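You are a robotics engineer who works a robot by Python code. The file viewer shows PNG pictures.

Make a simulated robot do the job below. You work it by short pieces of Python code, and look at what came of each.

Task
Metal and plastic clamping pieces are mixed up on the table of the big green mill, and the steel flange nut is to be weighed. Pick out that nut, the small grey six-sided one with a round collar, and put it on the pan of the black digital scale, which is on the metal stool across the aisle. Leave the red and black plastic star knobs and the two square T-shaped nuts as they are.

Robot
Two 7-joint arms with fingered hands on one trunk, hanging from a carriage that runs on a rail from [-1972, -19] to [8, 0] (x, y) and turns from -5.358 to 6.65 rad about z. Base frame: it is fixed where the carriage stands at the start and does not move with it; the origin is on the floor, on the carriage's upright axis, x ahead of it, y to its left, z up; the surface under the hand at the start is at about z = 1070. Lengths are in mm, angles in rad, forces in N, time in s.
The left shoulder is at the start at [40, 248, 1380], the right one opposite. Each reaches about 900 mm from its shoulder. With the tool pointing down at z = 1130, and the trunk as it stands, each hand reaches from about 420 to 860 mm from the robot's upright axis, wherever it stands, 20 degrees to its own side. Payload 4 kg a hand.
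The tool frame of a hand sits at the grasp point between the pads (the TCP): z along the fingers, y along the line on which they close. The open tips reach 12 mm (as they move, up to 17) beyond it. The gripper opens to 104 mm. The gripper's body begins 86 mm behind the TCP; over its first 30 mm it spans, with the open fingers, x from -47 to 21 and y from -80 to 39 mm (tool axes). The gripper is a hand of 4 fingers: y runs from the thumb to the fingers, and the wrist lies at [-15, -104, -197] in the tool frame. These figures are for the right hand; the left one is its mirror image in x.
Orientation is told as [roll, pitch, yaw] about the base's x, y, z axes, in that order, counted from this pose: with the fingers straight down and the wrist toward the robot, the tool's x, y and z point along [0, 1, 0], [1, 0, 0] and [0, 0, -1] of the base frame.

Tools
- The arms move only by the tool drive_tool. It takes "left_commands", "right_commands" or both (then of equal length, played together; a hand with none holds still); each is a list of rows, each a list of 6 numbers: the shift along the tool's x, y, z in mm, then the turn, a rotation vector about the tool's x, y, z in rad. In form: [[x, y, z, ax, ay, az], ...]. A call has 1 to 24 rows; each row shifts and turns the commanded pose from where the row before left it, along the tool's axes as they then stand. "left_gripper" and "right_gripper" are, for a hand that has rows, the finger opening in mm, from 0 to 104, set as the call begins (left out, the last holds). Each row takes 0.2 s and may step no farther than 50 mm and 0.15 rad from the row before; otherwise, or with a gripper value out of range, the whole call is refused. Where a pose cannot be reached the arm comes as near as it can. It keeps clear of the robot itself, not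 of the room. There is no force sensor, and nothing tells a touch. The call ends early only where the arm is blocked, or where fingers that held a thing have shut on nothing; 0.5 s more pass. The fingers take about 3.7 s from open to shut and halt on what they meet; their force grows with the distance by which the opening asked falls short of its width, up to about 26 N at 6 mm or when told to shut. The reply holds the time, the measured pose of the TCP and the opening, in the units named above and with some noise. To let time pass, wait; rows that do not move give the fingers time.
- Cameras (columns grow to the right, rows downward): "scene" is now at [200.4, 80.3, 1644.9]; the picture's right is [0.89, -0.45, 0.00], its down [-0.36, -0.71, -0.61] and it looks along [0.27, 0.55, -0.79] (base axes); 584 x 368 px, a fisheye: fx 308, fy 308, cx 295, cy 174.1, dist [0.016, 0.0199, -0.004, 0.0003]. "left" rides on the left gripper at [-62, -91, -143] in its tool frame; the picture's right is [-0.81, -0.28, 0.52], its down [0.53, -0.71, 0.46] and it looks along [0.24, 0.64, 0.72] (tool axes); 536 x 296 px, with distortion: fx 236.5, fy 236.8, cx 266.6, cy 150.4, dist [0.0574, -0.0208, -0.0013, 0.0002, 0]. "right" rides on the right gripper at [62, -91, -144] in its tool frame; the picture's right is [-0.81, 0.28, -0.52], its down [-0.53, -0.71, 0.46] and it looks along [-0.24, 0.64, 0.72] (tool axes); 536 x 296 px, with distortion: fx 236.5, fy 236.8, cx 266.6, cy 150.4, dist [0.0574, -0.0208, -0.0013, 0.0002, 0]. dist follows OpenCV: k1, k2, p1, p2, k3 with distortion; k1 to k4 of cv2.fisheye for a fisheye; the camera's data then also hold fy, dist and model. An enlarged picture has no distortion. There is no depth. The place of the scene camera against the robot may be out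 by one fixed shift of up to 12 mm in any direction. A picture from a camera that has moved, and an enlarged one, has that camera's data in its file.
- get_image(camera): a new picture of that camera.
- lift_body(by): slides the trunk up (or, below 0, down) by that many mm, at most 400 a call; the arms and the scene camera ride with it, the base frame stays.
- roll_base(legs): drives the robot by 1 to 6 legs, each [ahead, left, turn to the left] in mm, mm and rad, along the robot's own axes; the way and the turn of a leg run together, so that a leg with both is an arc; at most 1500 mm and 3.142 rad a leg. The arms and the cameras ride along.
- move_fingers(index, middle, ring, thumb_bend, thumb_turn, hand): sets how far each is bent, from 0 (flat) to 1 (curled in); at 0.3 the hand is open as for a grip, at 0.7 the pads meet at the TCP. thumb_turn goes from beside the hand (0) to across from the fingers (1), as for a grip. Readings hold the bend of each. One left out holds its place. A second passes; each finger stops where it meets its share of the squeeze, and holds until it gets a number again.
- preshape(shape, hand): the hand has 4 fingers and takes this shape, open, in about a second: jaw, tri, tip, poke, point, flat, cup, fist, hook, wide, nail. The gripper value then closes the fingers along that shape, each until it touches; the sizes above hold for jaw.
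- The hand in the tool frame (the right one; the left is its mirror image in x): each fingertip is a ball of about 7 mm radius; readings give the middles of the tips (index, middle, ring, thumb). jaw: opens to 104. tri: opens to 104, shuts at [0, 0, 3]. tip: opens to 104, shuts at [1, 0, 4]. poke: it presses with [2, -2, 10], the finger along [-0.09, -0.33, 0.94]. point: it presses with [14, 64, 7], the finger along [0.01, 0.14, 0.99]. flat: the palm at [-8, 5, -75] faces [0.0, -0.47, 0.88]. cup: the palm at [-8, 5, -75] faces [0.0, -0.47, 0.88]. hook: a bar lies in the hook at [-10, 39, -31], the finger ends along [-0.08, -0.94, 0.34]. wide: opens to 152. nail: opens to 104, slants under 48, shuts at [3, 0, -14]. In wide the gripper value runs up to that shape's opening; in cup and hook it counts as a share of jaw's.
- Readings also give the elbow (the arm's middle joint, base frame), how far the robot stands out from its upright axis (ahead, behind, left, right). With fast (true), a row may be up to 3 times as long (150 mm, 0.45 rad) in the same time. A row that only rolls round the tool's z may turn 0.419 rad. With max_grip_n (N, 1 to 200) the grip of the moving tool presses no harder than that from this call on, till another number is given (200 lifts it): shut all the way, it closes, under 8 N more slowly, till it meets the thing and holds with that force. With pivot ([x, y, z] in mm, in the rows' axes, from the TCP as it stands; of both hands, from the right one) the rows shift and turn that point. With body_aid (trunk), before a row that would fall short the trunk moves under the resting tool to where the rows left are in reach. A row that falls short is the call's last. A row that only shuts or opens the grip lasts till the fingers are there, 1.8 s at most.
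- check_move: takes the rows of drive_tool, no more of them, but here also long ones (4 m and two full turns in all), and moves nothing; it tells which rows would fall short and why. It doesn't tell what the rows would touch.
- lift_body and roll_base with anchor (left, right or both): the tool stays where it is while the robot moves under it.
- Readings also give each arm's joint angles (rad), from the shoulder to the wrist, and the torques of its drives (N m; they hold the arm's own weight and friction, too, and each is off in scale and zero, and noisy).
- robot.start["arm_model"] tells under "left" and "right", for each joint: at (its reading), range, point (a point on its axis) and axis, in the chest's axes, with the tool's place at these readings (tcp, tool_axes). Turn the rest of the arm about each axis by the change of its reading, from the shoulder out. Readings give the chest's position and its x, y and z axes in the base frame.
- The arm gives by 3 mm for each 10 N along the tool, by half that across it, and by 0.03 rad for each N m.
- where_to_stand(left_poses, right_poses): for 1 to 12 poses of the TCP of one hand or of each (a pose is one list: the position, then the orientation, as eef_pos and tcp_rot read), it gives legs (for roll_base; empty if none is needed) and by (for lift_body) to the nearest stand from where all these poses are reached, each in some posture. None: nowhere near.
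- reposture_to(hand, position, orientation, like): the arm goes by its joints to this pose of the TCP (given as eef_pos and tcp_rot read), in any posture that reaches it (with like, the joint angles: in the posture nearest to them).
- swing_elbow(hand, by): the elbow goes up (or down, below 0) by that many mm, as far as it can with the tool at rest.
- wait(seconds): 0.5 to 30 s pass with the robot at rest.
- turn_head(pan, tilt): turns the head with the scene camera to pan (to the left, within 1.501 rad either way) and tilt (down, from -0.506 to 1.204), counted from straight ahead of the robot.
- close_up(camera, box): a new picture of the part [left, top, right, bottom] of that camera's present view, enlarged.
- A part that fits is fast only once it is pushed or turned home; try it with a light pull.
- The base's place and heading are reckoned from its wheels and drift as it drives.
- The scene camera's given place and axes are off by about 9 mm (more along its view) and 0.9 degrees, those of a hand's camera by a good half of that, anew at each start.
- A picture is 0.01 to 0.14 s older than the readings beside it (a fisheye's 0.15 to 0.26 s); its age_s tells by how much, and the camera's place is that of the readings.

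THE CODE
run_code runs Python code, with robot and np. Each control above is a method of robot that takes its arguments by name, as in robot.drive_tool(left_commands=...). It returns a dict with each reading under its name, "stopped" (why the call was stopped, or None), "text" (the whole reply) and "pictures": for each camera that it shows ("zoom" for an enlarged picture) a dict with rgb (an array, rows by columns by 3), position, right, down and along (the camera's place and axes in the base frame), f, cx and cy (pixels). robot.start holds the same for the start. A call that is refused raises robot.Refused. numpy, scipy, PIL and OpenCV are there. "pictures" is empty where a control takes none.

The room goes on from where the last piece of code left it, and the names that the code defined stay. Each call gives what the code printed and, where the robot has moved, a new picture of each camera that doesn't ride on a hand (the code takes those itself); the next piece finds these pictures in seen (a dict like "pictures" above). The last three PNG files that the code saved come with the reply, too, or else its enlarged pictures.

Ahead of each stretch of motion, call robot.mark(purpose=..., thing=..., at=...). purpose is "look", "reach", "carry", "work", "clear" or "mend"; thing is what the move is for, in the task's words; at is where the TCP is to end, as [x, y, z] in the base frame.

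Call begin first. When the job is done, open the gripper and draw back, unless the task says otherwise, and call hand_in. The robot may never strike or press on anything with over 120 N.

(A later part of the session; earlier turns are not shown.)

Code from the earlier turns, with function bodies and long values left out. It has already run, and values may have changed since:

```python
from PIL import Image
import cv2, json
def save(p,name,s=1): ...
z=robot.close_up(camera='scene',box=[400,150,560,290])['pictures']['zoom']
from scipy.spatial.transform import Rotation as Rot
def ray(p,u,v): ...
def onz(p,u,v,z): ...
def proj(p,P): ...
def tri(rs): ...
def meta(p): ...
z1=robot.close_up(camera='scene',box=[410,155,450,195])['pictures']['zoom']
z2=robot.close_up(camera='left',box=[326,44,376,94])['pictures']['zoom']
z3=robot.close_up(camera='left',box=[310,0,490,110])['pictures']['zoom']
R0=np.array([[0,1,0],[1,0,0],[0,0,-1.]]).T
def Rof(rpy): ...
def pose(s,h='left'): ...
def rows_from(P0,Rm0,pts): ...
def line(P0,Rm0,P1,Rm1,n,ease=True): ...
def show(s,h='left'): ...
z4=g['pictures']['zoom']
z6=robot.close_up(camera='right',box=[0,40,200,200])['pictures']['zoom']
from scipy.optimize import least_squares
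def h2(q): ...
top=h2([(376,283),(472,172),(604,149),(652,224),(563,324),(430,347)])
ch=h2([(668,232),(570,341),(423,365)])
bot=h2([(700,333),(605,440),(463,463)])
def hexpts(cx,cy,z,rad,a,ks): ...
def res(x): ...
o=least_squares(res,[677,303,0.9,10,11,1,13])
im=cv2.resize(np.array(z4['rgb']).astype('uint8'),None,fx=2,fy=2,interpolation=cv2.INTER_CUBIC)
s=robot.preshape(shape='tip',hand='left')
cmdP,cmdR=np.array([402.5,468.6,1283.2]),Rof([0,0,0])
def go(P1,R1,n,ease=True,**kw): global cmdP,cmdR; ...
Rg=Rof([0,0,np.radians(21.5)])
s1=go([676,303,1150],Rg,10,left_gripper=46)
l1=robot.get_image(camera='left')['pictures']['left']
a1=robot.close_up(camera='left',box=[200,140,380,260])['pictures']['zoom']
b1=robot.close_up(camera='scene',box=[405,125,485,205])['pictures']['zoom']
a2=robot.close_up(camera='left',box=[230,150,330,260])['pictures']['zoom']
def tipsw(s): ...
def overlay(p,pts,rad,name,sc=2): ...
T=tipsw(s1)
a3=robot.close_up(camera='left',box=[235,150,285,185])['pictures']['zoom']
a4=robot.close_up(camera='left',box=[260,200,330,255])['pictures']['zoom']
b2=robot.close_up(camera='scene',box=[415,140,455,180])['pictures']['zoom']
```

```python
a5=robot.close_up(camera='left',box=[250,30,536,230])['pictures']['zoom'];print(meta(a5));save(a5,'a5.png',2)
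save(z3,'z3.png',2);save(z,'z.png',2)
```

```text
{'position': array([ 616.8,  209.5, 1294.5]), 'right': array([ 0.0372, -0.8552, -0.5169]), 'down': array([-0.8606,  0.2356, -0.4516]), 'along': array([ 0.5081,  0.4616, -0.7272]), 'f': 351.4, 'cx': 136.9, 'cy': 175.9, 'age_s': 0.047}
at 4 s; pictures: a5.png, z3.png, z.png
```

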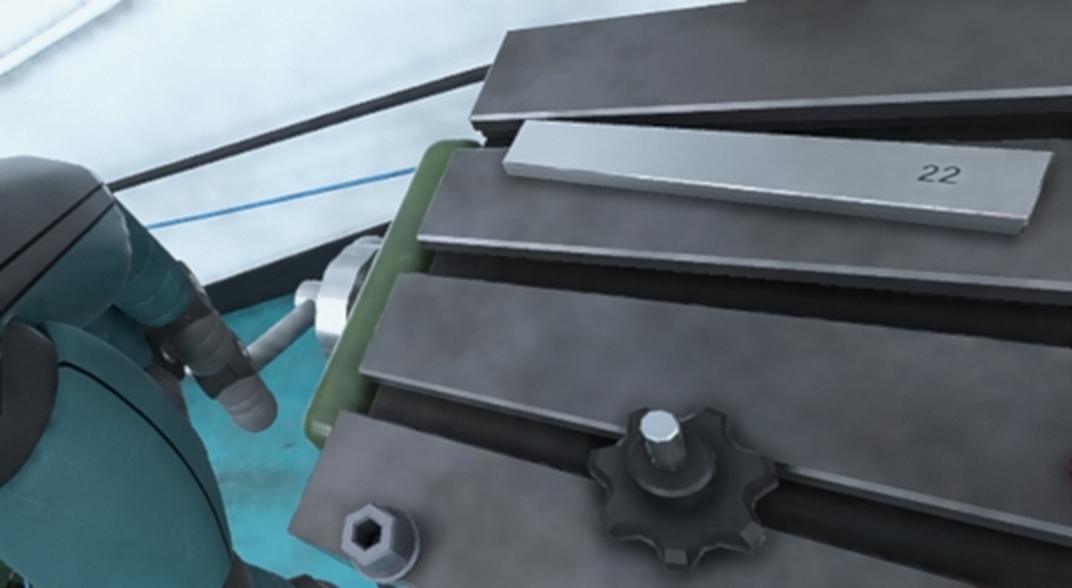

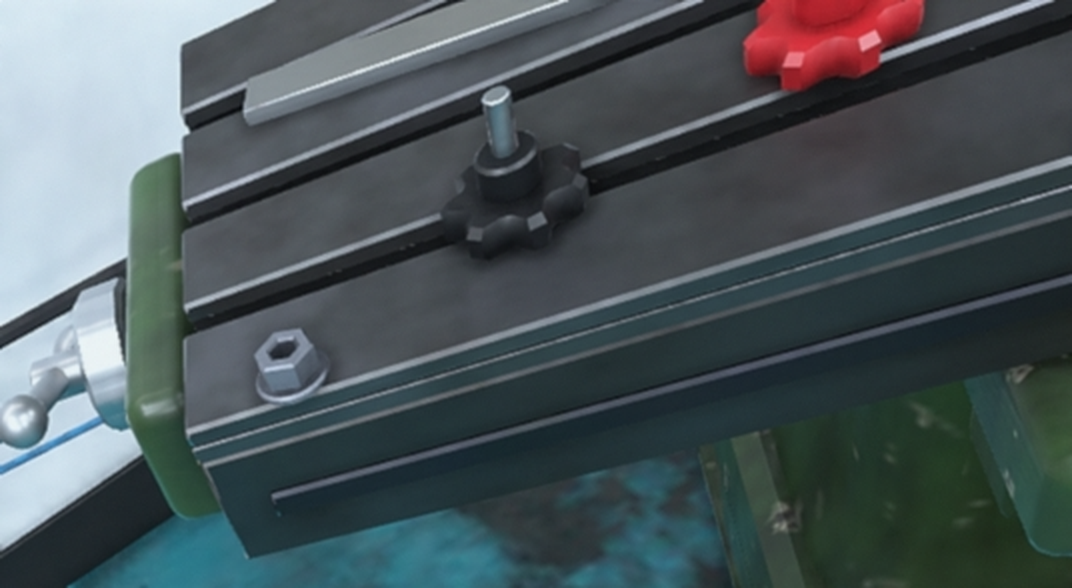

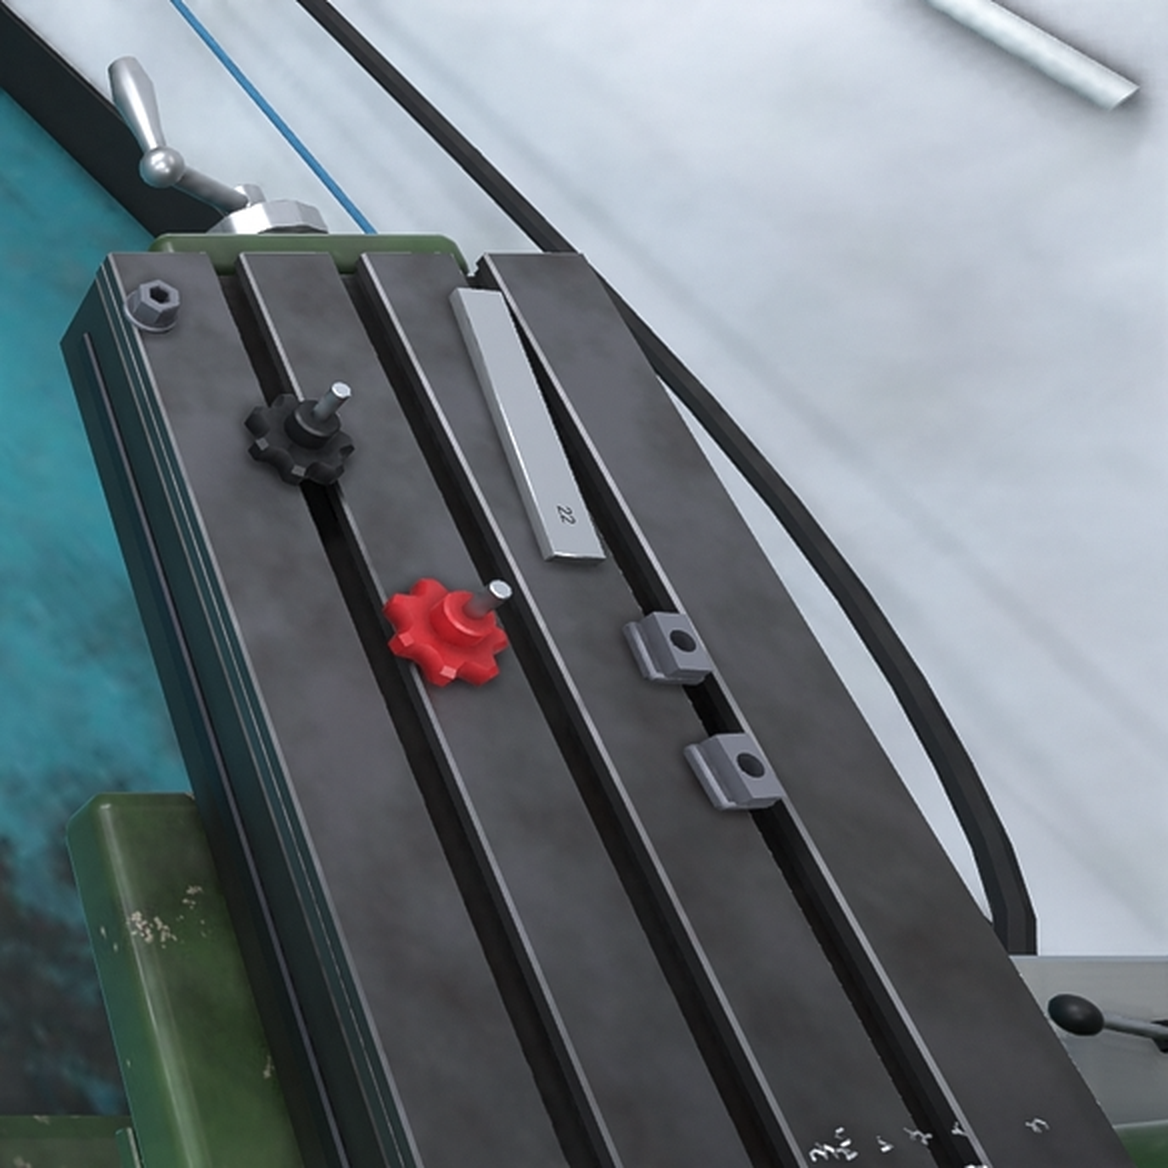

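```python
def corr(p,c,n=None):
    C=np.stack([p['right'],p['down'],p['along']],1)
    q=dict(p);q['position']=p['position']+C@c[:3]
    C2=C@Rot.from_rotvec(c[3:6]).as_matrix()
    if n is not None:
        q['position']=q['position']+n[:3];C2=Rot.from_rotvec(n[3:]).as_matrix()@C2
    q['right'],q['down'],q['along']=C2.T
    return q
# obs: (point, picture, camera, view id, pixel, sigma px)
obs=[]
def add(pic,cam,view,d,sig=1.0,two=True):
    for k,q in d.items(): obs.append((k,pic,cam,view,h2(q) if two else np.array(q,float),sig))
add(z,'S','s0',dict(nut=(160,295),bs=(341,389),rs=(500,590),c0=(109,254),c1=(206,254),c2=(243,254),c3=(329,254),c4=(366,254),c6=(485,255),c7=(579,254),r0=(458,289),r1=(500,292),r2=(553,555),r3=(605,557),t1=(683,641),t2=(751,765),ball=(162,167)),0.8)
add(z3,'L','l0',dict(bs=(496,94),c0=(190,430),c1=(187,338),c2=(185,306),c3=(184,230),c4=(183,202),c6=(183,109),c7=(183,45),r0=(249,105),r1=(247,80),ball=(23,421)),0.8)
add(z4,'L','l0',dict(nut=top.mean(0)),1.0,False)
add(a5,'L','l1',dict(bs=(659,426),c0=(289,528),c1=(341,410),c2=(361,368),c3=(400,273),c4=(418,235),c6=(472,114),c7=(508,31),r0=(503,160),r1=(526,120),r2=(1027,217),r3=(1052,152)),0.8)
add(a4,'L','l1',dict(nut=(571,122)),1.0)
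add(z6,'R','r0',dict(bs=(146,282),rs=(376,454),c2=(64,119),c3=(191,101),c4=(242,95),c6=(386,74),c7=(480,63),r0=(350,117),r1=(396,114),r2=(481,369),r3=(524,356),t1=(591,410),t2=(654,496)),0.8)
add(z1,'S','s0',dict(nut=(292,291),ball=(296,90)),1.0,False)
known={'i1':T[0],'th1':T[3]}
add(a3,'L',None,dict(i1=(530,322)),8)
add(a4,'L',None,dict(th1=(403,408)),9)
add(b2,'S','s0',dict(th1=(522,722)),6)
def BA():
    names=sorted({o[0] for o in obs}-set(known));views=sorted({o[3] for o in obs if o[3]});cams=['S','L','R']
    X0=[tri([ray(o[1],*o[4]) for o in obs if o[0]==n])[0] for n in names]
    x0=np.r_[np.zeros(18+6*len(views)),np.ravel(X0),1070]
    def un(x):
        return dict(zip(cams,x[:18].reshape(3,6))),dict(zip(views,x[18:18+6*len(views)].reshape(-1,6))),{**dict(zip(names,x[18+6*len(views):-1].reshape(-1,3))),**known}
    def f(x):
        c,v,X=un(x);r=[]
        for k,pic,cam,view,q,sg in obs: r+=list((proj(corr(pic,c[cam],v.get(view)),X[k])[0]-q)/sg)
        r+=list(c['S']/[7,7,9,.01,.01,.01])
        for k in 'LR': r+=list(c[k]/[3,3,4,.006,.006,.006])
        for k in views: r+=list(v[k]/[.5,.5,.5,.0015,.0015,.0015])
        r+=[(X[k][2]-x[-1])/.5 for k in names if k[0]=='c']
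        return np.array(r)
    o=least_squares(f,x0,x_scale='jac');c,v,X=un(o.x)
    sd=np.sqrt(np.diag(np.linalg.inv(o.jac.T@o.jac)));cs,vs,Xs=un(sd)
    np.set_printoptions(precision=4,suppress=True)
    print('cost',o.cost,len(o.fun),'table',o.x[-1],sd[-1]);print(c);print(v)
    for n in names: print(n,X[n].round(1),Xs[n].round(1))
    return c,v,X
cal,vw,X=BA()
```

```text
cost 18.464718007256568 169 table 1070.2661520187853 2.03631428991766
{'S': array([ 7.6763,  8.3363,  4.181 , -0.0018, -0.0017, -0.007 ]), 'L': array([-1.6196, -0.1347,  0.3143,  0.0029, -0.0067, -0.0049]), 'R': array([-1.1694,  3.2412, -7.0417, -0.0021, -0.0028, -0.0035])}
{'l0': array([ 0.1777,  0.0597,  0.2205, -0.    , -0.0016,  0.0003]), 'l1': array([ 0.0697, -0.1411, -0.1431, -0.0004,  0.0007, -0.0002]), 'r0': array([-0.1441,  0.0054,  0.0218, -0.0001,  0.0003,  0.0002]), 's0': array([ 0.0234, -0.0407, -0.0362, -0.0001, -0.    ,  0.0001])}
ball [ 783.6  391.9 1049.1] [2.  1.4 2.3]
bs [ 690.9  214.8 1120.3] [1.3 1.2 2.1]
c0 [ 695.   344.9 1070.3] [1.3 1.3 2. ]
c1 [ 740.1  322.9 1070.3] [1.5 1.3 2. ]
c2 [ 757.4  314.6 1070.1] [1.5 1.3 2. ]
c3 [ 797.6  294.9 1070.5] [1.6 1.3 2.1]
c4 [ 815.2  286.3 1070.2] [1.7 1.3 2.1]
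c6 [ 872.3  257.7 1070.3] [1.9 1.4 2.1]
c7 [ 916.2  235.8 1070.3] [2.2 1.4 2.1]
nut [ 684.9  305.5 1086.6] [1.2 1.2 1.8]
r0 [ 829.1  244.8 1080.6] [1.9 1.3 2.3]
r1 [ 849.1  235.  1077.6] [2.1 1.3 2.3]
r2 [ 749.1  120.8 1077.1] [1.7 1.3 2.5]
r3 [ 765.7  110.1 1079.2] [1.8 1.4 2.5]
rs [ 675.3  116.2 1119.3] [1.8 1.4 2.8]
t1 [ 753.3   68.9 1087.9] [2.7 1.5 3.7]
t2 [ 731.1   22.2 1087.3] [2.8 1.6 4.1]
at 4 s; pictures: none, as the robot has not moved
```

```python
Cw=np.array([[-.2747,-.8105,-.5174],[-.7132,.5326,-.4557],[.6449,.2439,-.7243]]).T
Ct=Rot.from_matrix(R0.T@Cw).as_matrix();ct=np.array([-62.1,-90.8,-143.4])
def toolcam(p):
    C=Rot.from_matrix(np.stack([p['right'],p['down'],p['along']],1)).as_matrix()
    Rm=C@Ct.T;return p['position']-Rm@ct,Rm
def rpy(Rm): return Rot.from_matrix(Rm@R0.T).as_euler('xyz')
for p in (z4,a1):
    Pt,Rt=toolcam(p);print(Pt,rpy(Rt))
T=np.array([Pt+Rt@np.array(t) for t in s1['left_fingertips']]);known={'i1':T[0],'th1':T[3]}
cal,vw,X=BA()
print('nut in tool',Rt.T@(X['nut']-Pt), X['nut']-Pt)
pc=corr(a4,cal['L'],vw['l1'])
H=np.array([onz(pc,*h2(q),X['nut'][2]) for q in [(584,17),(659,71),(648,181),(559,231),(481,172),(497,64)]]);d=H-H.mean(0)
print(np.degrees(np.arctan2(d[:,1],d[:,0])),np.linalg.norm(d,axis=1))
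```

```text
[ 403.4663  468.0319 1282.9125] [ 0.0004  0.0001 -0.0014]
[ 678.0038  300.3153 1150.7249] [0.0011 0.0049 0.3732]
cost 18.553254623569295 169 table 1070.1517899598912 2.036869808734697
{'S': array([ 9.2095,  8.8976,  4.4428, -0.002 , -0.0011, -0.0079]), 'L': array([-0.4615, -1.6072,  0.6396,  0.0029, -0.0072, -0.0057]), 'R': array([-0.48  ,  3.0155, -6.0886, -0.0015, -0.0015, -0.0037])}
{'l0': array([ 0.2193,  0.1237,  0.2233,  0.0002, -0.0016,  0.0006]), 'l1': array([ 0.0066, -0.1866, -0.1427, -0.0005,  0.0007, -0.0003]), 'r0': array([-0.1248, -0.0104,  0.0238, -0.0001,  0.0002,  0.0002]), 's0': array([ 0.0296, -0.0458, -0.0386, -0.0001, -0.0001,  0.0002])}
ball [ 785.2  390.9 1048.8] [2.  1.4 2.4]
bs [ 692.3  213.6 1120.3] [1.3 1.2 2.1]
c0 [ 696.4  343.7 1070.2] [1.3 1.3 2. ]
c1 [ 741.5  321.8 1070.1] [1.5 1.3 2. ]
c2 [ 758.9  313.5 1070. ] [1.5 1.3 2. ]
c3 [ 799.2  293.7 1070.4] [1.6 1.3 2.1]
c4 [ 816.8  285.2 1070. ] [1.7 1.3 2.1]
c6 [ 874.   256.6 1070.2] [2.  1.4 2.1]
c7 [ 917.9  234.8 1070.2] [2.2 1.4 2.1]
nut [ 686.3  304.2 1086.5] [1.2 1.2 1.8]
r0 [ 830.6  243.7 1080.6] [1.9 1.3 2.3]
r1 [ 850.7  233.9 1077.5] [2.1 1.3 2.3]
r2 [ 750.6  119.7 1077.1] [1.7 1.3 2.5]
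r3 [ 767.2  109.1 1079.3] [1.8 1.4 2.5]
rs [ 676.6  115.1 1119.4] [1.8 1.4 2.8]
t1 [ 754.7   67.8 1088.1] [2.7 1.5 3.7]
t2 [ 732.5   21.1 1087.5] [2.8 1.6 4.1]
nut in tool [ 0.5577  9.5043 64.1729] [  8.3304   3.9336 -64.2179]
[  -9.5267  -67.7285 -129.9045  172.0805  111.9112   49.4484] [9.5984 9.3771 9.4307 9.6636 9.626  9.5266]
at 4 s; pictures: none, as the robot has not moved
```

```python
robot.mark(purpose='reach',thing='steel flange nut',at=[685,305,1085])
s2=go(cmdP+[8.3,3.9,-56],Rg,5,left_gripper=36);show(s2)
import time;time.sleep(0.3)
c1=robot.close_up(camera='left',box=[215,160,335,245])['pictures']['zoom'];print(meta(c1))
c2=robot.close_up(camera='left',box=[250,0,536,230])['pictures']['zoom'];save(c2,'c2.png',2)
b3=robot.close_up(camera='scene',box=[410,155,450,195])['pictures']['zoom']
Pt,Rt=toolcam(c1);print(Pt,rpy(Rt));print('nut in tool',Rt.T@(X['nut']-Pt))
T2=np.array([Pt+Rt@np.array(t) for t in s2['left_fingertips']])
overlay(corr(c1,cal['L']),[T2[0],T2[3],X['nut']],7,'c1.png');overlay(corr(b3,cal['S']),[T2[0],T2[3],X['nut']],7,'b3.png')
```

```text
stopped None
time 5.1
left_eef_pos [686.2, 306.6, 1094.4]
left_tcp_rot [0.003, 0.004, 0.372]
left_gripper_width 36.1
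left_shape tip
left_bend [0.56, 0.93, 0.95, 0.57, 1.0]
left_fingertips [[-0.2, 25.6, 3.9], [8.6, -3.7, -47.0], [23.9, -7.3, -55.1], [0.2, -26.6, 3.2]]
left_joint angles [-1.168, 2.555, 0.661, 1.422, 1.3, -0.731, 1.422]
left_elbow [307.9, 412.5, 1469.2]
robot x, y, heading [-4.3, -0.4, -0.002]
chest position [0.8, 0.1, 1380.5]
stands out [737.0, 94.0, 494.0, 415.0]
head pan, tilt [1.105, 0.915]
{'position': array([ 625.8,  215.6, 1237.5]), 'right': array([ 0.037 , -0.8547, -0.5178]), 'down': array([-0.8598,  0.2368, -0.4523]), 'along': array([ 0.5092,  0.462 , -0.7262]), 'f': 824.3, 'cx': 238.9, 'cy': -33.5, 'age_s': 0.029}
[ 687.2334  306.5189 1093.8883] [0.0017 0.0035 0.3723]
nut in tool [-1.7997 -1.6376  7.3841]
at 5 s; pictures: scene, c2.png, c1.png, b3.png
```

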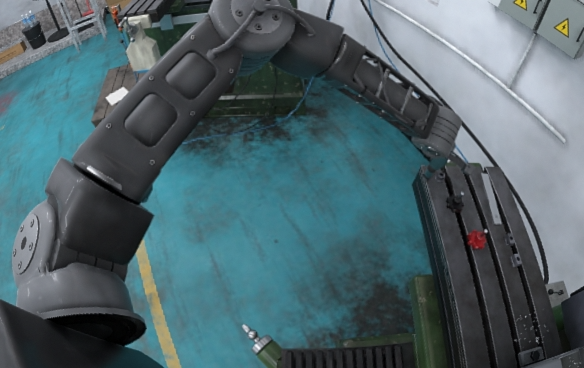

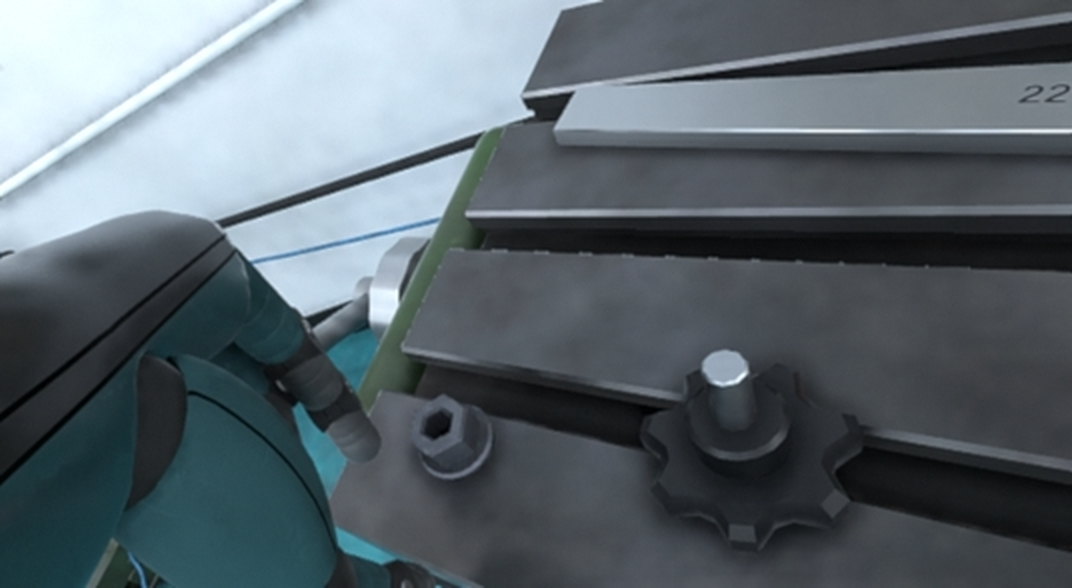

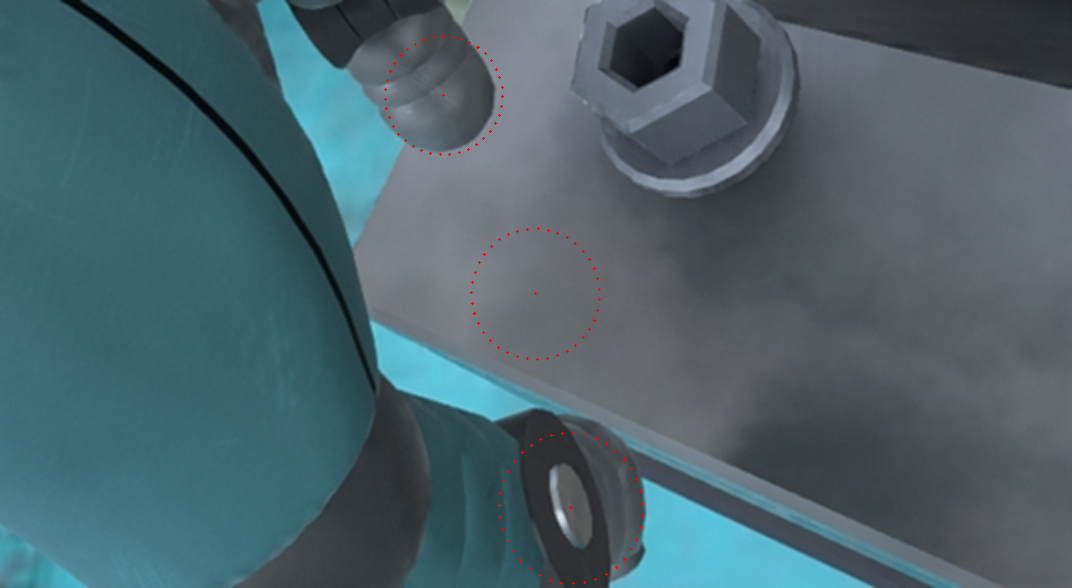

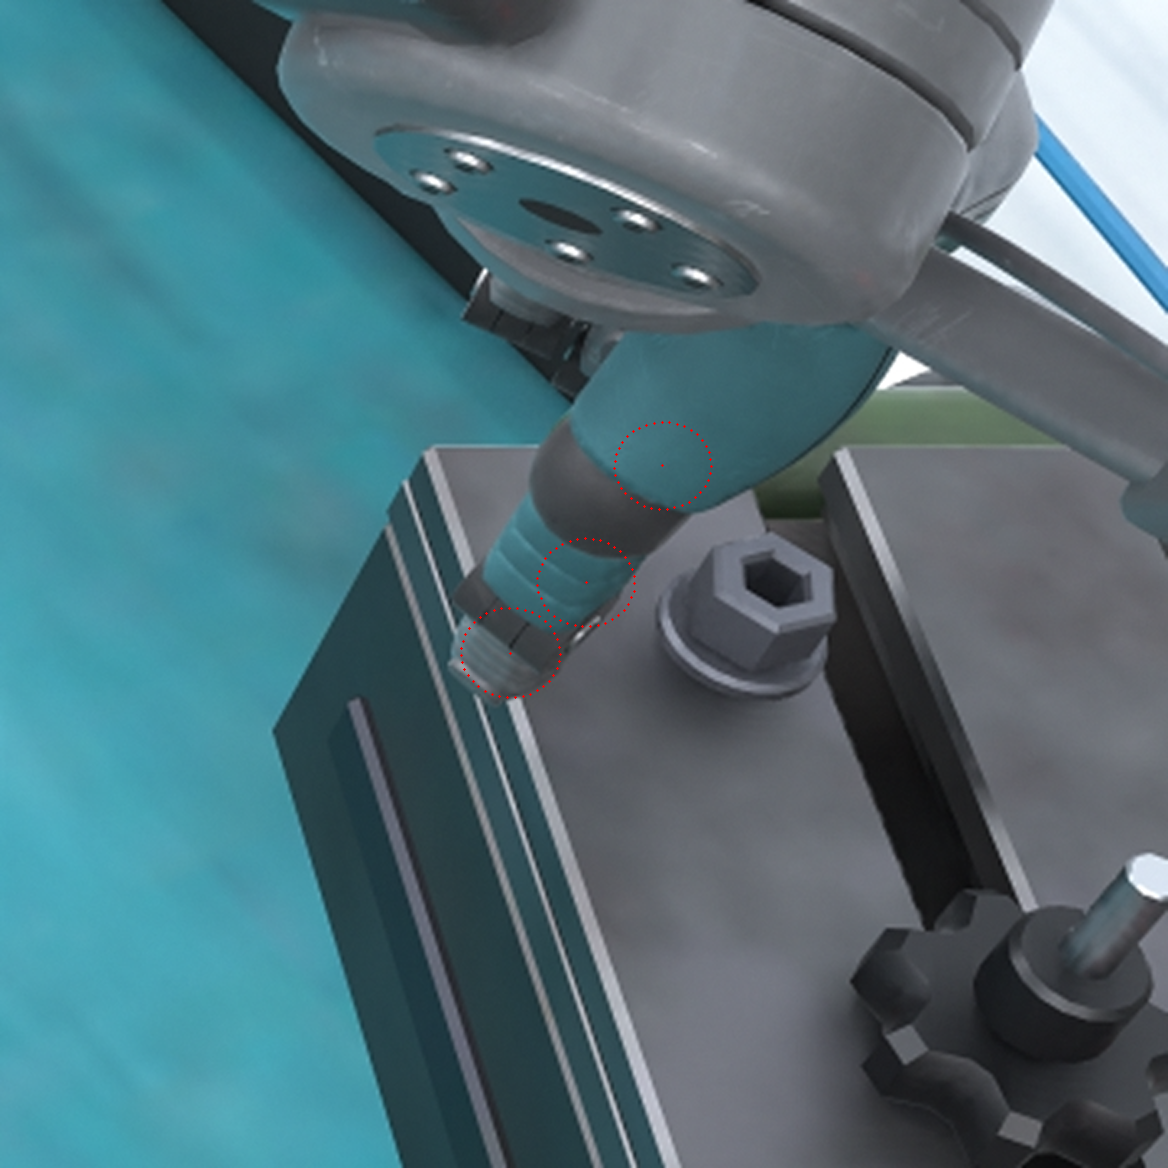

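```python
c3=robot.close_up(camera='left',box=[240,140,330,195])['pictures']['zoom'];print(meta(c3));save(c3,'c3.png',2)
b4=robot.close_up(camera='scene',box=[420,155,460,195])['pictures']['zoom'];save(b4,'b4.png',2)
print(tri([ray(corr(c1,cal['L']),*h2((645,46))),ray(corr(b3,cal['S']),*h2((775,578)))]))
```

```text
{'position': array([ 625.8,  215.6, 1237.5]), 'right': array([ 0.037 , -0.8547, -0.5178]), 'down': array([-0.8598,  0.2368, -0.4523]), 'along': array([ 0.5092,  0.462 , -0.7262]), 'f': 1264.6, 'cx': 170.3, 'cy': 55.4, 'age_s': 0.029}
(array([ 713.8965,  291.1966, 1086.328 ]), [0.4194735974726621, 0.41947359747286317])
at 5 s; pictures: c3.png, b4.png
```

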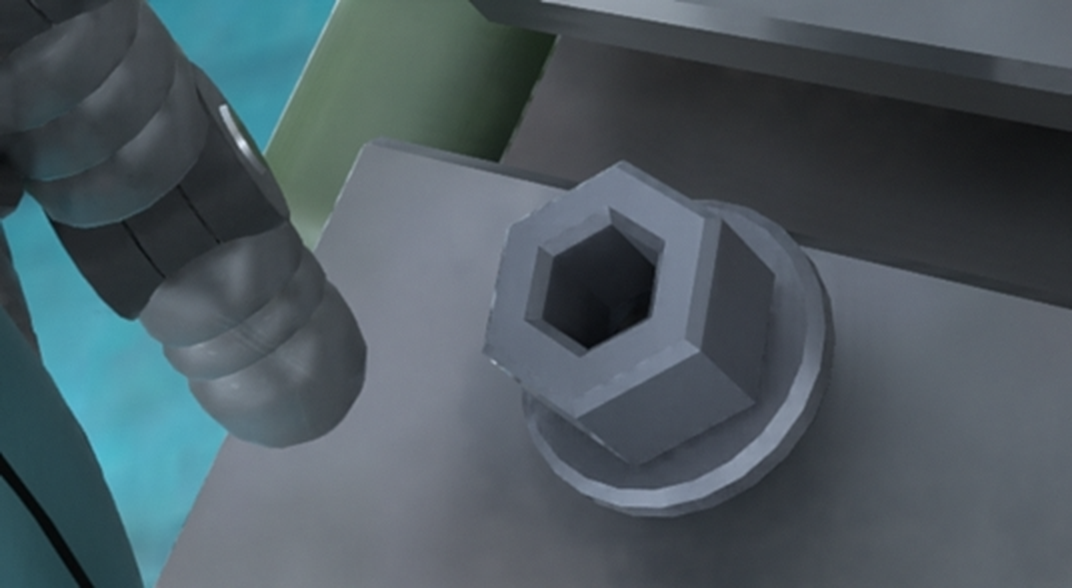

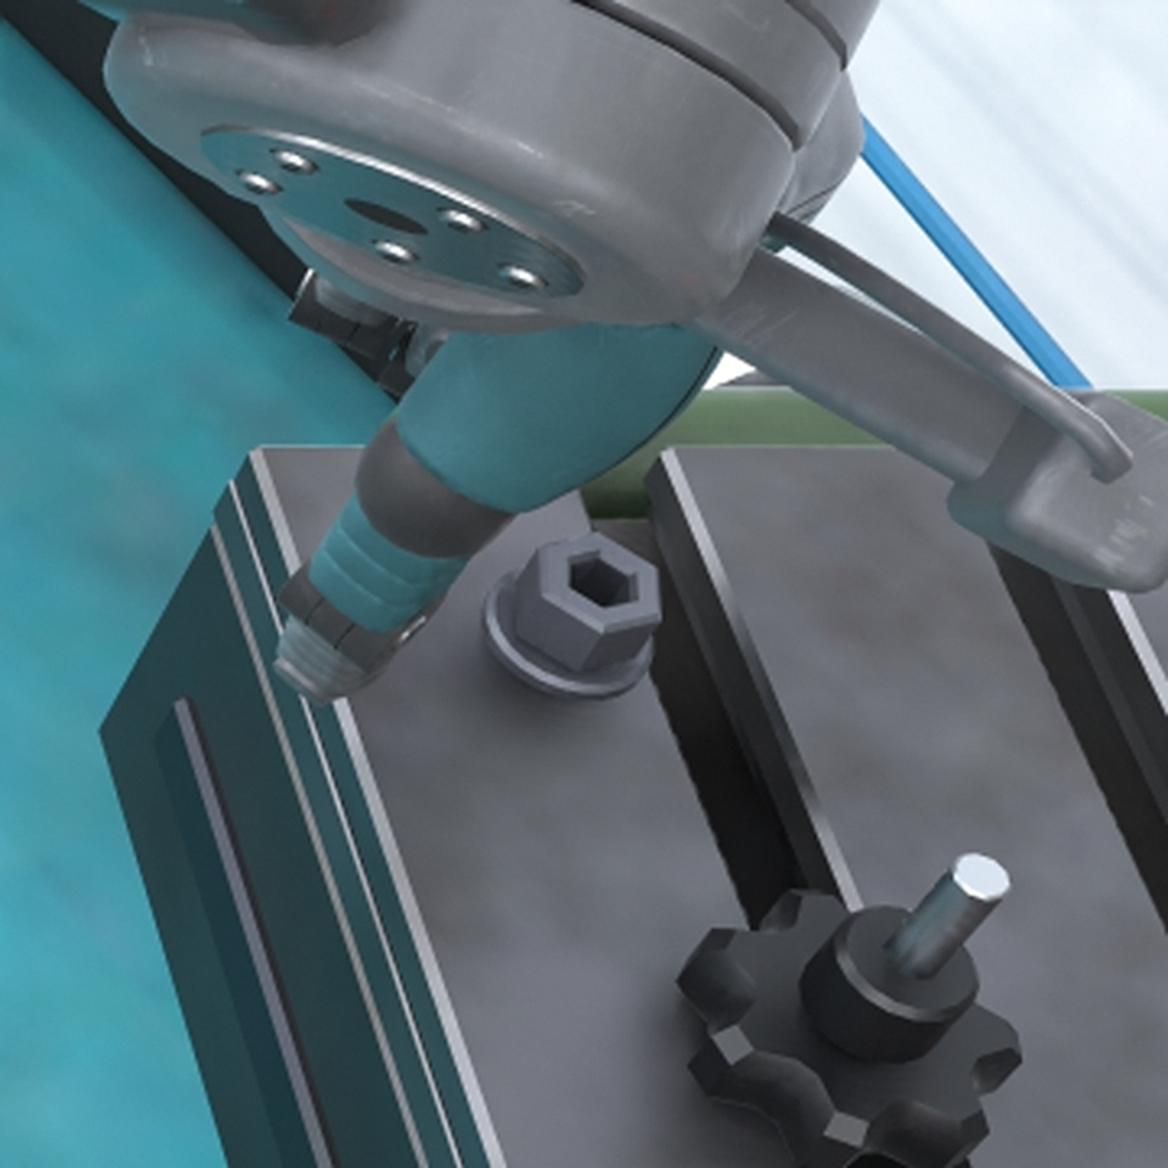

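```python
top2=[(618,166),(704,217),(686,339),(575,402),(492,341),(517,226)]
add(c2,'L','l2',dict(bs=(725,367),c1=(381,392),c2=(403,347),c3=(449,250),c4=(467,211),c6=(523,93),c7=(561,11),r0=(554,129),r1=(577,87)),0.9)
add(c3,'L','l2',dict(nut2=np.mean(top2,0)),1.0)
add(b4,'S','s0',dict(nut2=(602,578),th2=(333,650)),1.0)
obs[-1]=obs[-1][:5]+(6,)
add(c3,'L',None,dict(i2=(277,357)),5)
known.update(i2=T2[0],th2=T2[3])
cal,vw,X=BA()
pc=corr(c3,cal['L'],vw['l2'])
H=np.array([onz(pc,*h2(q),X['nut2'][2]) for q in top2]);d=H-H.mean(0)
print(H.mean(0),np.degrees(np.arctan2(d[:,1],d[:,0])),np.linalg.norm(d,axis=1))
print('nut in tool',Rt.T@(X['nut2']-Pt-vw['l2'][:3]), X['nut2']-Pt, cmdP)
print(robot.check_move(left_commands=[[0,0,-10,0,0,0],[-24,19,0,0,0,0],[0,0,19,0,0,0]])['text'])
```

```text
cost 22.666040844824714 201 table 1069.6904782758152 1.7988056802529442
{'S': array([ 9.3824,  9.5686,  4.5941, -0.0023, -0.001 , -0.0088]), 'L': array([-0.3735, -1.4837,  0.8346,  0.0031, -0.0063, -0.0056]), 'R': array([-0.2252,  3.1417, -5.635 , -0.0014, -0.0015, -0.0041])}
{'l0': array([ 0.2296,  0.1534,  0.2241,  0.0002, -0.0017,  0.001 ]), 'l1': array([ 0.136 , -0.3235, -0.195 , -0.0008,  0.0006,  0.0001]), 'l2': array([-0.121 ,  0.1679,  0.0978,  0.0003,  0.0001, -0.0007]), 'r0': array([-0.1208, -0.0198,  0.0207, -0.0001,  0.0002,  0.0002]), 's0': array([ 0.0293, -0.0483, -0.041 , -0.0001, -0.0001,  0.0002])}
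ball [ 785.5  390.6 1048.1] [1.9 1.3 2.2]
bs [ 692.6  213.2 1119.9] [1.2 1.  1.9]
c0 [ 696.6  343.3 1069.7] [1.2 1.2 1.8]
c1 [ 741.6  321.6 1069.7] [1.3 1.2 1.8]
c2 [ 759.1  313.2 1069.5] [1.3 1.2 1.8]
c3 [ 799.4  293.3 1069.9] [1.4 1.2 1.8]
c4 [ 817.   284.8 1069.6] [1.5 1.2 1.8]
c6 [ 874.2  256.3 1069.7] [1.7 1.2 1.9]
c7 [ 918.3  234.5 1069.7] [1.9 1.3 1.9]
nut [ 686.5  304.  1086. ] [1.1 1.  1.6]
nut2 [ 713.5  290.5 1086.7] [1.4 1.2 2.1]
r0 [ 830.8  243.6 1079.9] [1.7 1.2 2. ]
r1 [ 850.9  233.6 1077.3] [1.9 1.2 2.1]
r2 [ 750.8  119.3 1076.7] [1.6 1.2 2.3]
r3 [ 767.4  108.6 1078.9] [1.6 1.2 2.3]
rs [ 676.9  114.7 1119. ] [1.7 1.2 2.7]
t1 [ 755.    67.3 1087.7] [2.7 1.3 3.6]
t2 [ 732.8   20.7 1087.2] [2.7 1.4 3.9]
[ 713.584   290.4796 1086.6676] [ -11.0014  -69.551  -131.8911  168.7214  109.2272   47.4355] [9.5053 9.2976 9.4131 9.648  9.3617 9.2413]
nut in tool [-24.734   18.7064   7.2118] [ 26.2735 -16.0641  -7.2208] [ 684.3  306.9 1094. ]
left hand would fall short: row 2, 3 (row 2: joint 1, 2 at its end (1 is at the shoulder); short by 25.0 mm and 0.0 rad; another posture of the arm reaches the last pose; with body_aid the robot looks for a place from which the rows are in reach)
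left fingertips at the last pose, as now bent (base frame): [[735.0, 301.0, 1081.0], [704.0, 298.0, 1132.0], [696.0, 312.0, 1140.0], [687.0, 282.0, 1082.0]]
at 5 s; pictures: scene
```

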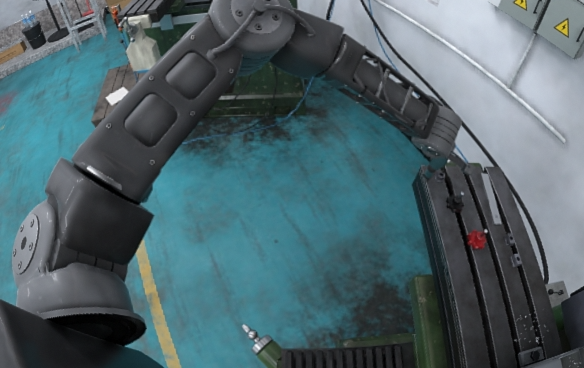

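```python
AM=robot.start['arm_model']
def fk(q,h='left'):
    m=AM[h];Rm=np.eye(3);t=np.zeros(3);pts=[]
    for i in range(7):
        a=np.array(m['axis'][i]);a/=np.linalg.norm(a);p=np.array(m['point'][i]);pts.append(Rm@p+t)
        Ri=Rot.from_rotvec(a*(q[i]-m['at'][i])).as_matrix()
        t=t+Rm@(p-Ri@p);Rm=Rm@Ri
    return Rm@np.array(m['tcp'])+t,Rm@np.array(m['tool_axes']).T,np.array(pts)
q2=np.array(s2['left_joint angles']);print(fk(q2)[0]+s2['chest position'],rpy(fk(q2)[1]))
from scipy.optimize import minimize
def best(P,Rm,q0,h='left'):
    lo,hi=np.array(AM[h]['range']).T
    def eq(x):
        p,R_,_=fk(x[:7],h);return np.r_[(p-P)/300,Rot.from_matrix(R_@Rm.T).as_rotvec()]
    o=minimize(lambda x:-x[7],np.r_[q0,0],constraints=[dict(type='eq',fun=eq),dict(type='ineq',fun=lambda x:np.r_[x[:7]-lo-x[7],hi-x[:7]-x[7]])],method='SLSQP')
    return o.x.round(2),o.success
Rg2=Rof([0,0,np.radians(19.2)])
for dz in (0,40,60,80,100,150):
    print(dz,best(np.array([713.5,290.5,1085-1380.5+dz]),Rg2,q2))
print(robot.where_to_stand(left_poses=[[712,291,1085,0,0,0.335]])['text'])
r2=robot.get_image(camera='right')['pictures']['right']
rz=robot.close_up(camera='right',box=[180,130,480,296])['pictures']['zoom'];save(rz,'rz.png',2)
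print(proj(corr(rz,cal['R']),[[635,-48,1070],[695,-60,1070],[575,-48,1070],[635,-48,1250]])*2)
```

```text
[ 687.1041  306.6679 1093.985 ] [0.0019 0.0035 0.3717]
0 (array([-1.23,  2.64,  0.66,  1.28,  1.39, -0.68,  1.34, -0.08]), True)
40 (array([-1.18,  2.6 ,  0.73,  1.31,  1.41, -0.76,  1.27, -0.03]), True)
60 (array([-1.16,  2.58,  0.77,  1.32,  1.42, -0.8 ,  1.23, -0.01]), True)
80 (array([-1.14,  2.56,  0.81,  1.33,  1.43, -0.84,  1.2 ,  0.01]), True)
100 (array([-1.13,  2.54,  0.84,  1.33,  1.43, -0.88,  1.16,  0.02]), True)
150 (array([-1.1 ,  2.51,  0.95,  1.32,  1.45, -0.99,  1.08,  0.05]), True)
legs: [[0.0, 0.0, -0.262]]
by: 0.0
[[ -1.6754 421.2382]
 [ 81.5752 315.3286]
 [-77.666  564.176 ]
 [144.3629 328.3061]]
at 5 s; pictures: scene, rz.png
```

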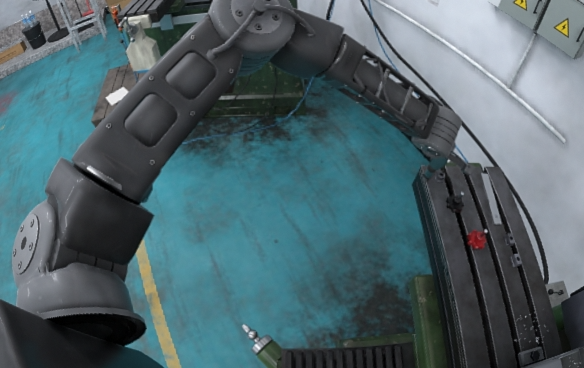

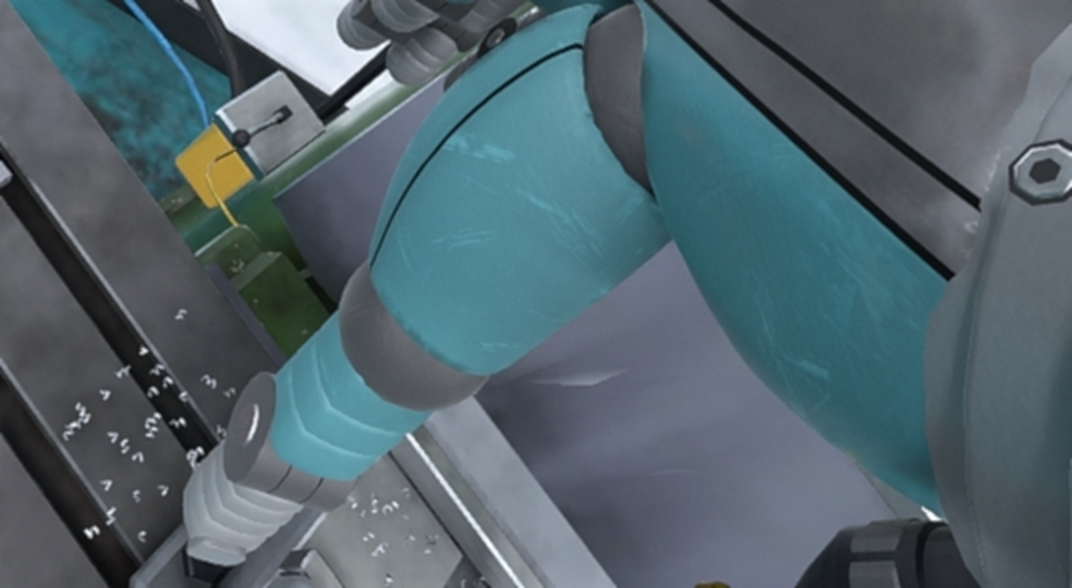

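```python
N=np.array([713.5,290.5,1085-1380.5])
for a in (0.05,0.08,0.1,0.12,0.15,0.2):
    Rz=Rot.from_euler('z',a).as_matrix()
    print('turn',-a,best(Rz@N,Rz@Rg2,q2))
for ro in (-20,-10,0,10,20,30):
  for pi_ in (0,5,-5):
    Rm=Rg2@Rot.from_euler('yx',[ro,pi_],degrees=True).as_matrix()
    print('lean',ro,pi_,Rm[:,2].round(2),best(N,Rm,q2))
```

```text
turn -0.05 (array([-1.18,  2.59,  0.59,  1.35,  1.37, -0.66,  1.39, -0.02]), True)
turn -0.08 (array([-1.14,  2.56,  0.55,  1.39,  1.35, -0.65,  1.42,  0.01]), True)
turn -0.1 (array([-1.12,  2.53,  0.52,  1.41,  1.34, -0.65,  1.44,  0.03]), True)
turn -0.12 (array([-1.1 ,  2.51,  0.49,  1.43,  1.33, -0.64,  1.46,  0.05]), True)
turn -0.15 (array([-1.06,  2.48,  0.45,  1.47,  1.31, -0.64,  1.49,  0.09]), True)
turn -0.2 (array([-1.01,  2.42,  0.39,  1.52,  1.27, -0.63,  1.53,  0.15]), True)
lean -20 0 [ 0.11 -0.32 -0.94] (array([-1.16,  2.58,  0.49,  1.35,  1.51, -0.26,  1.44, -0.01]), True)
lean -20 5 [ 0.04 -0.35 -0.94] (array([-1.18,  2.59,  0.5 ,  1.27,  1.95, -0.32,  1.04, -0.03]), True)
lean -20 -5 [ 0.19 -0.3  -0.94] (array([-1.15,  2.56,  0.48,  1.42,  0.99, -0.26,  1.94,  0.  ]), True)
lean -10 0 [ 0.06 -0.16 -0.98] (array([-1.19,  2.6 ,  0.58,  1.33,  1.44, -0.48,  1.4 , -0.04]), True)
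lean -10 5 [-0.02 -0.19 -0.98] (array([-1.21,  2.62,  0.59,  1.24,  1.72, -0.52,  1.14, -0.06]), True)
lean -10 -5 [ 0.14 -0.14 -0.98] (array([-1.18,  2.59,  0.56,  1.4 ,  1.14, -0.47,  1.68, -0.02]), True)
lean 0 0 [ 0.  0. -1.] (array([-1.23,  2.64,  0.66,  1.28,  1.39, -0.68,  1.34, -0.08]), True)
lean 0 5 [-0.08 -0.03 -1.  ] (array([-1.25,  2.67,  0.68,  1.19,  1.59, -0.71,  1.14, -0.1 ]), True)
lean 0 -5 [ 0.08  0.03 -1.  ] (array([-1.22,  2.63,  0.65,  1.36,  1.17, -0.67,  1.54, -0.06]), True)
lean 10 0 [-0.06  0.16 -0.98] (array([-1.29,  2.7 ,  0.74,  1.22,  1.33, -0.87,  1.27, -0.13]), True)
lean 10 5 [-0.14  0.14 -0.98] (array([-1.31,  2.72,  0.76,  1.13,  1.49, -0.89,  1.1 , -0.16]), True)
lean 10 -5 [ 0.02  0.19 -0.98] (array([-1.27,  2.68,  0.72,  1.3 ,  1.17, -0.86,  1.43, -0.12]), True)
lean 20 0 [-0.11  0.32 -0.94] (array([-1.35,  2.76,  0.81,  1.14,  1.26, -1.04,  1.19, -0.2 ]), True)
lean 20 5 [-0.19  0.3  -0.94] (array([-1.37,  2.79,  0.83,  1.04,  1.39, -1.05,  1.04, -0.22]), True)
lean 20 -5 [-0.04  0.35 -0.94] (array([-1.34,  2.75,  0.79,  1.21,  1.14, -1.04,  1.33, -0.18]), True)
lean 30 0 [-0.16  0.47 -0.87] (array([-1.43,  2.84,  0.87,  1.03,  1.19, -1.19,  1.1 , -0.27]), True)
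lean 30 5 [-0.24  0.45 -0.86] (array([-1.45,  2.86,  0.9 ,  0.94,  1.28, -1.2 ,  0.96, -0.3 ]), True)
lean 30 -5 [-0.09  0.5  -0.86] (array([-1.41,  2.82,  0.85,  1.11,  1.09, -1.2 ,  1.23, -0.26]), True)
at 5 s; pictures: none, as the robot has not moved
```

```python
robot.mark(purpose='mend',thing='steel flange nut',at=[686,306,1118])
s=go(cmdP+[0,-3,24],Rg,2);print(s['stopped'],s['left_eef_pos'])
s3=robot.roll_base(legs=[[0,0,-0.12]],anchor='both');show(s3);print(s3['right_eef_pos'],s3['right_elbow']);print(s3['text'][:300])
d1=robot.close_up(camera='left',box=[255,150,345,205])['pictures']['zoom'];print(meta(d1))
d2=robot.close_up(camera='left',box=[250,0,536,230])['pictures']['zoom']
Pt,Rt=toolcam(d1);print(Pt,rpy(Rt));print('nut in tool',Rt.T@(X['nut2']-Pt))
overlay(corr(d1,cal['L']),[X['nut2']],5,'d1.png');overlay(corr(d2,cal['L']),[X[k] for k in ['nut2','bs','c1','c2','c4','c6','c7']],3,'d2.png')
```

```text
None [687.7, 303.7, 1118.3]
stopped None
time 7.5
left_eef_pos [687.8, 306.7, 1117.5]
left_tcp_rot [-0.001, 0.0, 0.377]
left_gripper_width 36.1
left_shape tip
left_bend [0.56, 0.93, 0.95, 0.57, 1.0]
left_fingertips [[-0.2, 25.6, 3.9], [8.6, -3.7, -47.0], [23.9, -7.3, -55.1], [0.2, -26.6, 3.2]]
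left_joint angles [-1.019, 2.363, 0.574, 1.574, 1.246, -0.789, 1.464]
left_elbow [312.9, 429.3, 1484.8]
robot x, y, heading [0.8, -4.0, -0.118]
chest position [0.8, 0.2, 1380.5]
stands out [714.0, 94.0, 546.0, 357.0]
head pan, tilt [1.105, 0.915]
[634.5, -47.9, 1352.9] [325.3, -319.2, 1426.8]
time: 7.5
left_eef_pos: [687.8, 306.7, 1117.5]
left_tcp_rot: [-0.001, 0.0, 0.377]
left_gripper_width: 36.1
left_shape: tip
left_bend: [0.56, 0.93, 0.95, 0.57, 1.0]
left_fingertips: [[-0.2, 25.6, 3.9], [8.6, -3.7, -47.0], [23.9, -7.3, -55.1], [0.2, -26.6, 3.2]]
left_joint angles: [-1.019, 2.363, 0.57
{'position': array([ 625.3,  215.6, 1262. ]), 'right': array([ 0.0453, -0.8545, -0.5175]), 'down': array([-0.8607,  0.2295, -0.4544]), 'along': array([ 0.5071,  0.466 , -0.725 ]), 'f': 1266.5, 'cx': 90.3, 'cy': 2.1, 'age_s': 0.034}
[ 686.3209  306.9916 1118.5126] [0.0006 0.0014 0.3806]
nut in tool [-25.4711  19.1399  31.8047]
at 8 s; pictures: scene, d1.png, d2.png
```

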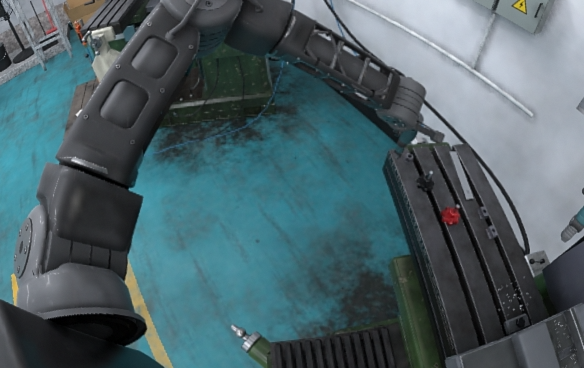

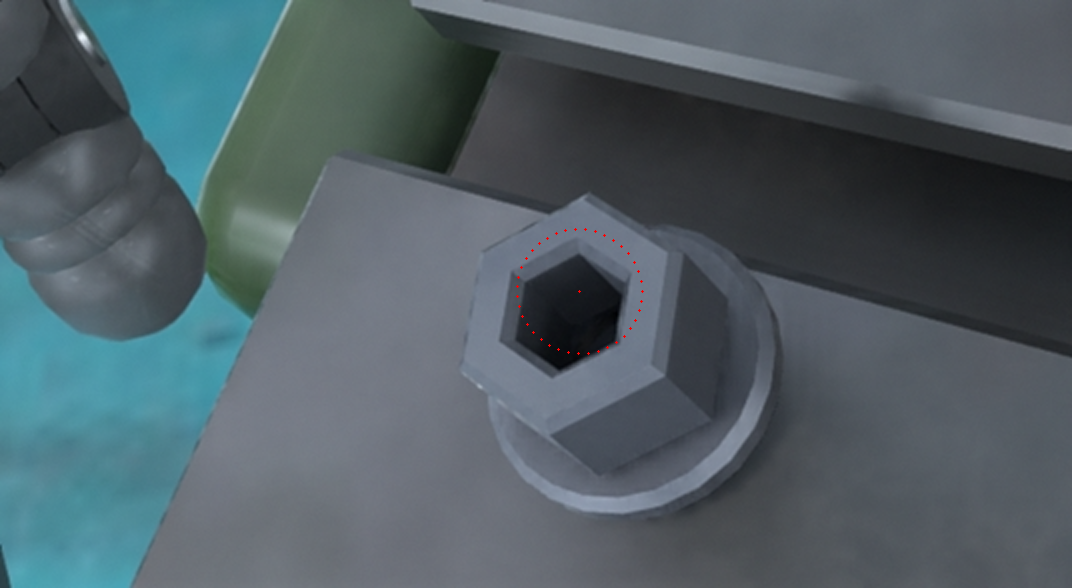

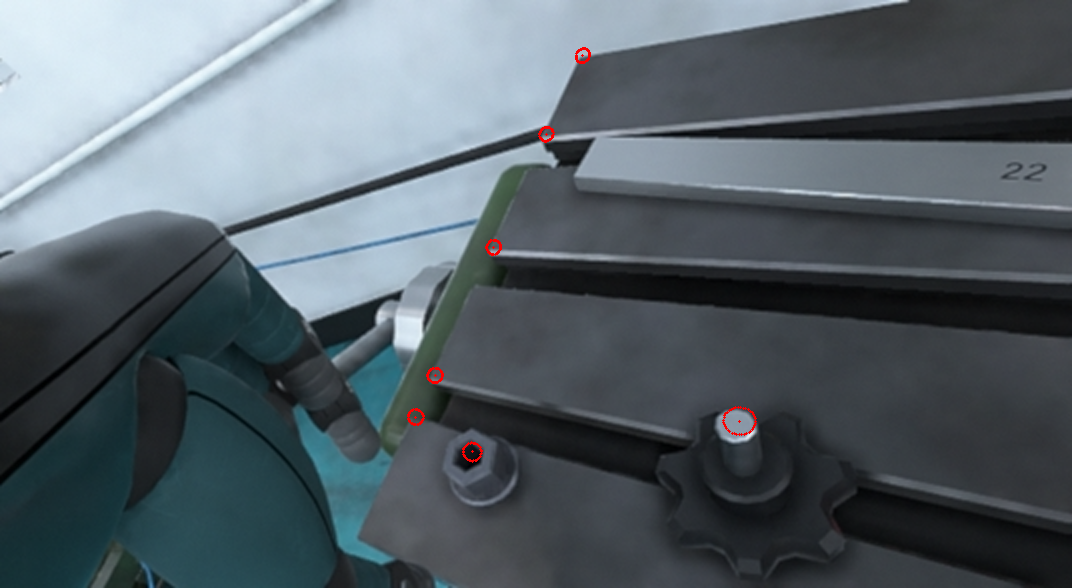

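```python
Nn=onz(corr(d1,cal['L']),*h2((566,308)),1086.3);print(Nn)
G=Nn+[0,0,-1.2]+Rg2[:,1]*0.4
fr=[(0.25,0.02),(0.62,0.12),(0.9,0.32),(1,0.58),(1,0.83),(1,1)]
w=Rot.from_matrix(Rt.T@Rg2).as_rotvec()
pts=[(Pt+(G-Pt)*[a,a,b],Rt@Rot.from_rotvec(w*a).as_matrix()) for a,b in fr]
rows=rows_from(Pt,Rt,pts);t=robot.check_move(left_commands=rows)['text'];print(t)
if 'every row' in t:
    robot.mark(purpose='reach',thing='steel flange nut',at=G.round().tolist())
    s4=robot.drive_tool(left_commands=rows);show(s4)
    e1=robot.close_up(camera='left',box=[215,160,335,245])['pictures']['zoom']
    b5=robot.close_up(camera='scene',box=[390,135,430,175])['pictures']['zoom']
    Pt,Rt=toolcam(e1);print(Pt,rpy(Rt));print('nut in tool',Rt.T@(Nn-Pt))
    T4=np.array([Pt+Rt@np.array(t) for t in s4['left_fingertips']])
    overlay(corr(e1,cal['L']),[T4[0],T4[3],Nn],7,'e1.png');overlay(corr(b5,cal['S']),[T4[0],T4[3],Nn],7,'b5.png')
```

```text
[ 712.4109  291.8019 1086.3   ]
every row is in reach
left fingertips at the last pose, as now bent (base frame): [[737.0, 299.0, 1080.0], [706.0, 298.0, 1131.0], [698.0, 312.0, 1139.0], [689.0, 282.0, 1081.0]]
stopped None
time 9.2
left_eef_pos [713.4, 290.9, 1084.1]
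left_tcp_rot [-0.003, 0.002, 0.336]
left_gripper_width 36.1
left_shape tip
left_bend [0.56, 0.93, 0.95, 0.57, 1.0]
left_fingertips [[-0.2, 25.6, 3.9], [8.6, -3.7, -47.0], [23.9, -7.3, -55.1], [0.2, -26.6, 3.2]]
left_joint angles [-1.15, 2.45, 0.606, 1.431, 1.271, -0.707, 1.429]
left_elbow [339.9, 406.7, 1462.9]
robot x, y, heading [0.8, -4.0, -0.118]
chest position [0.8, 0.2, 1380.5]
stands out [724.0, 94.0, 522.0, 357.0]
head pan, tilt [1.105, 0.915]
[ 712.3335  290.9788 1084.491 ] [-0.0013  0.0036  0.337 ]
nut in tool [ 0.7488  0.3387 -1.8113]
at 9 s; pictures: scene, e1.png, b5.png
```

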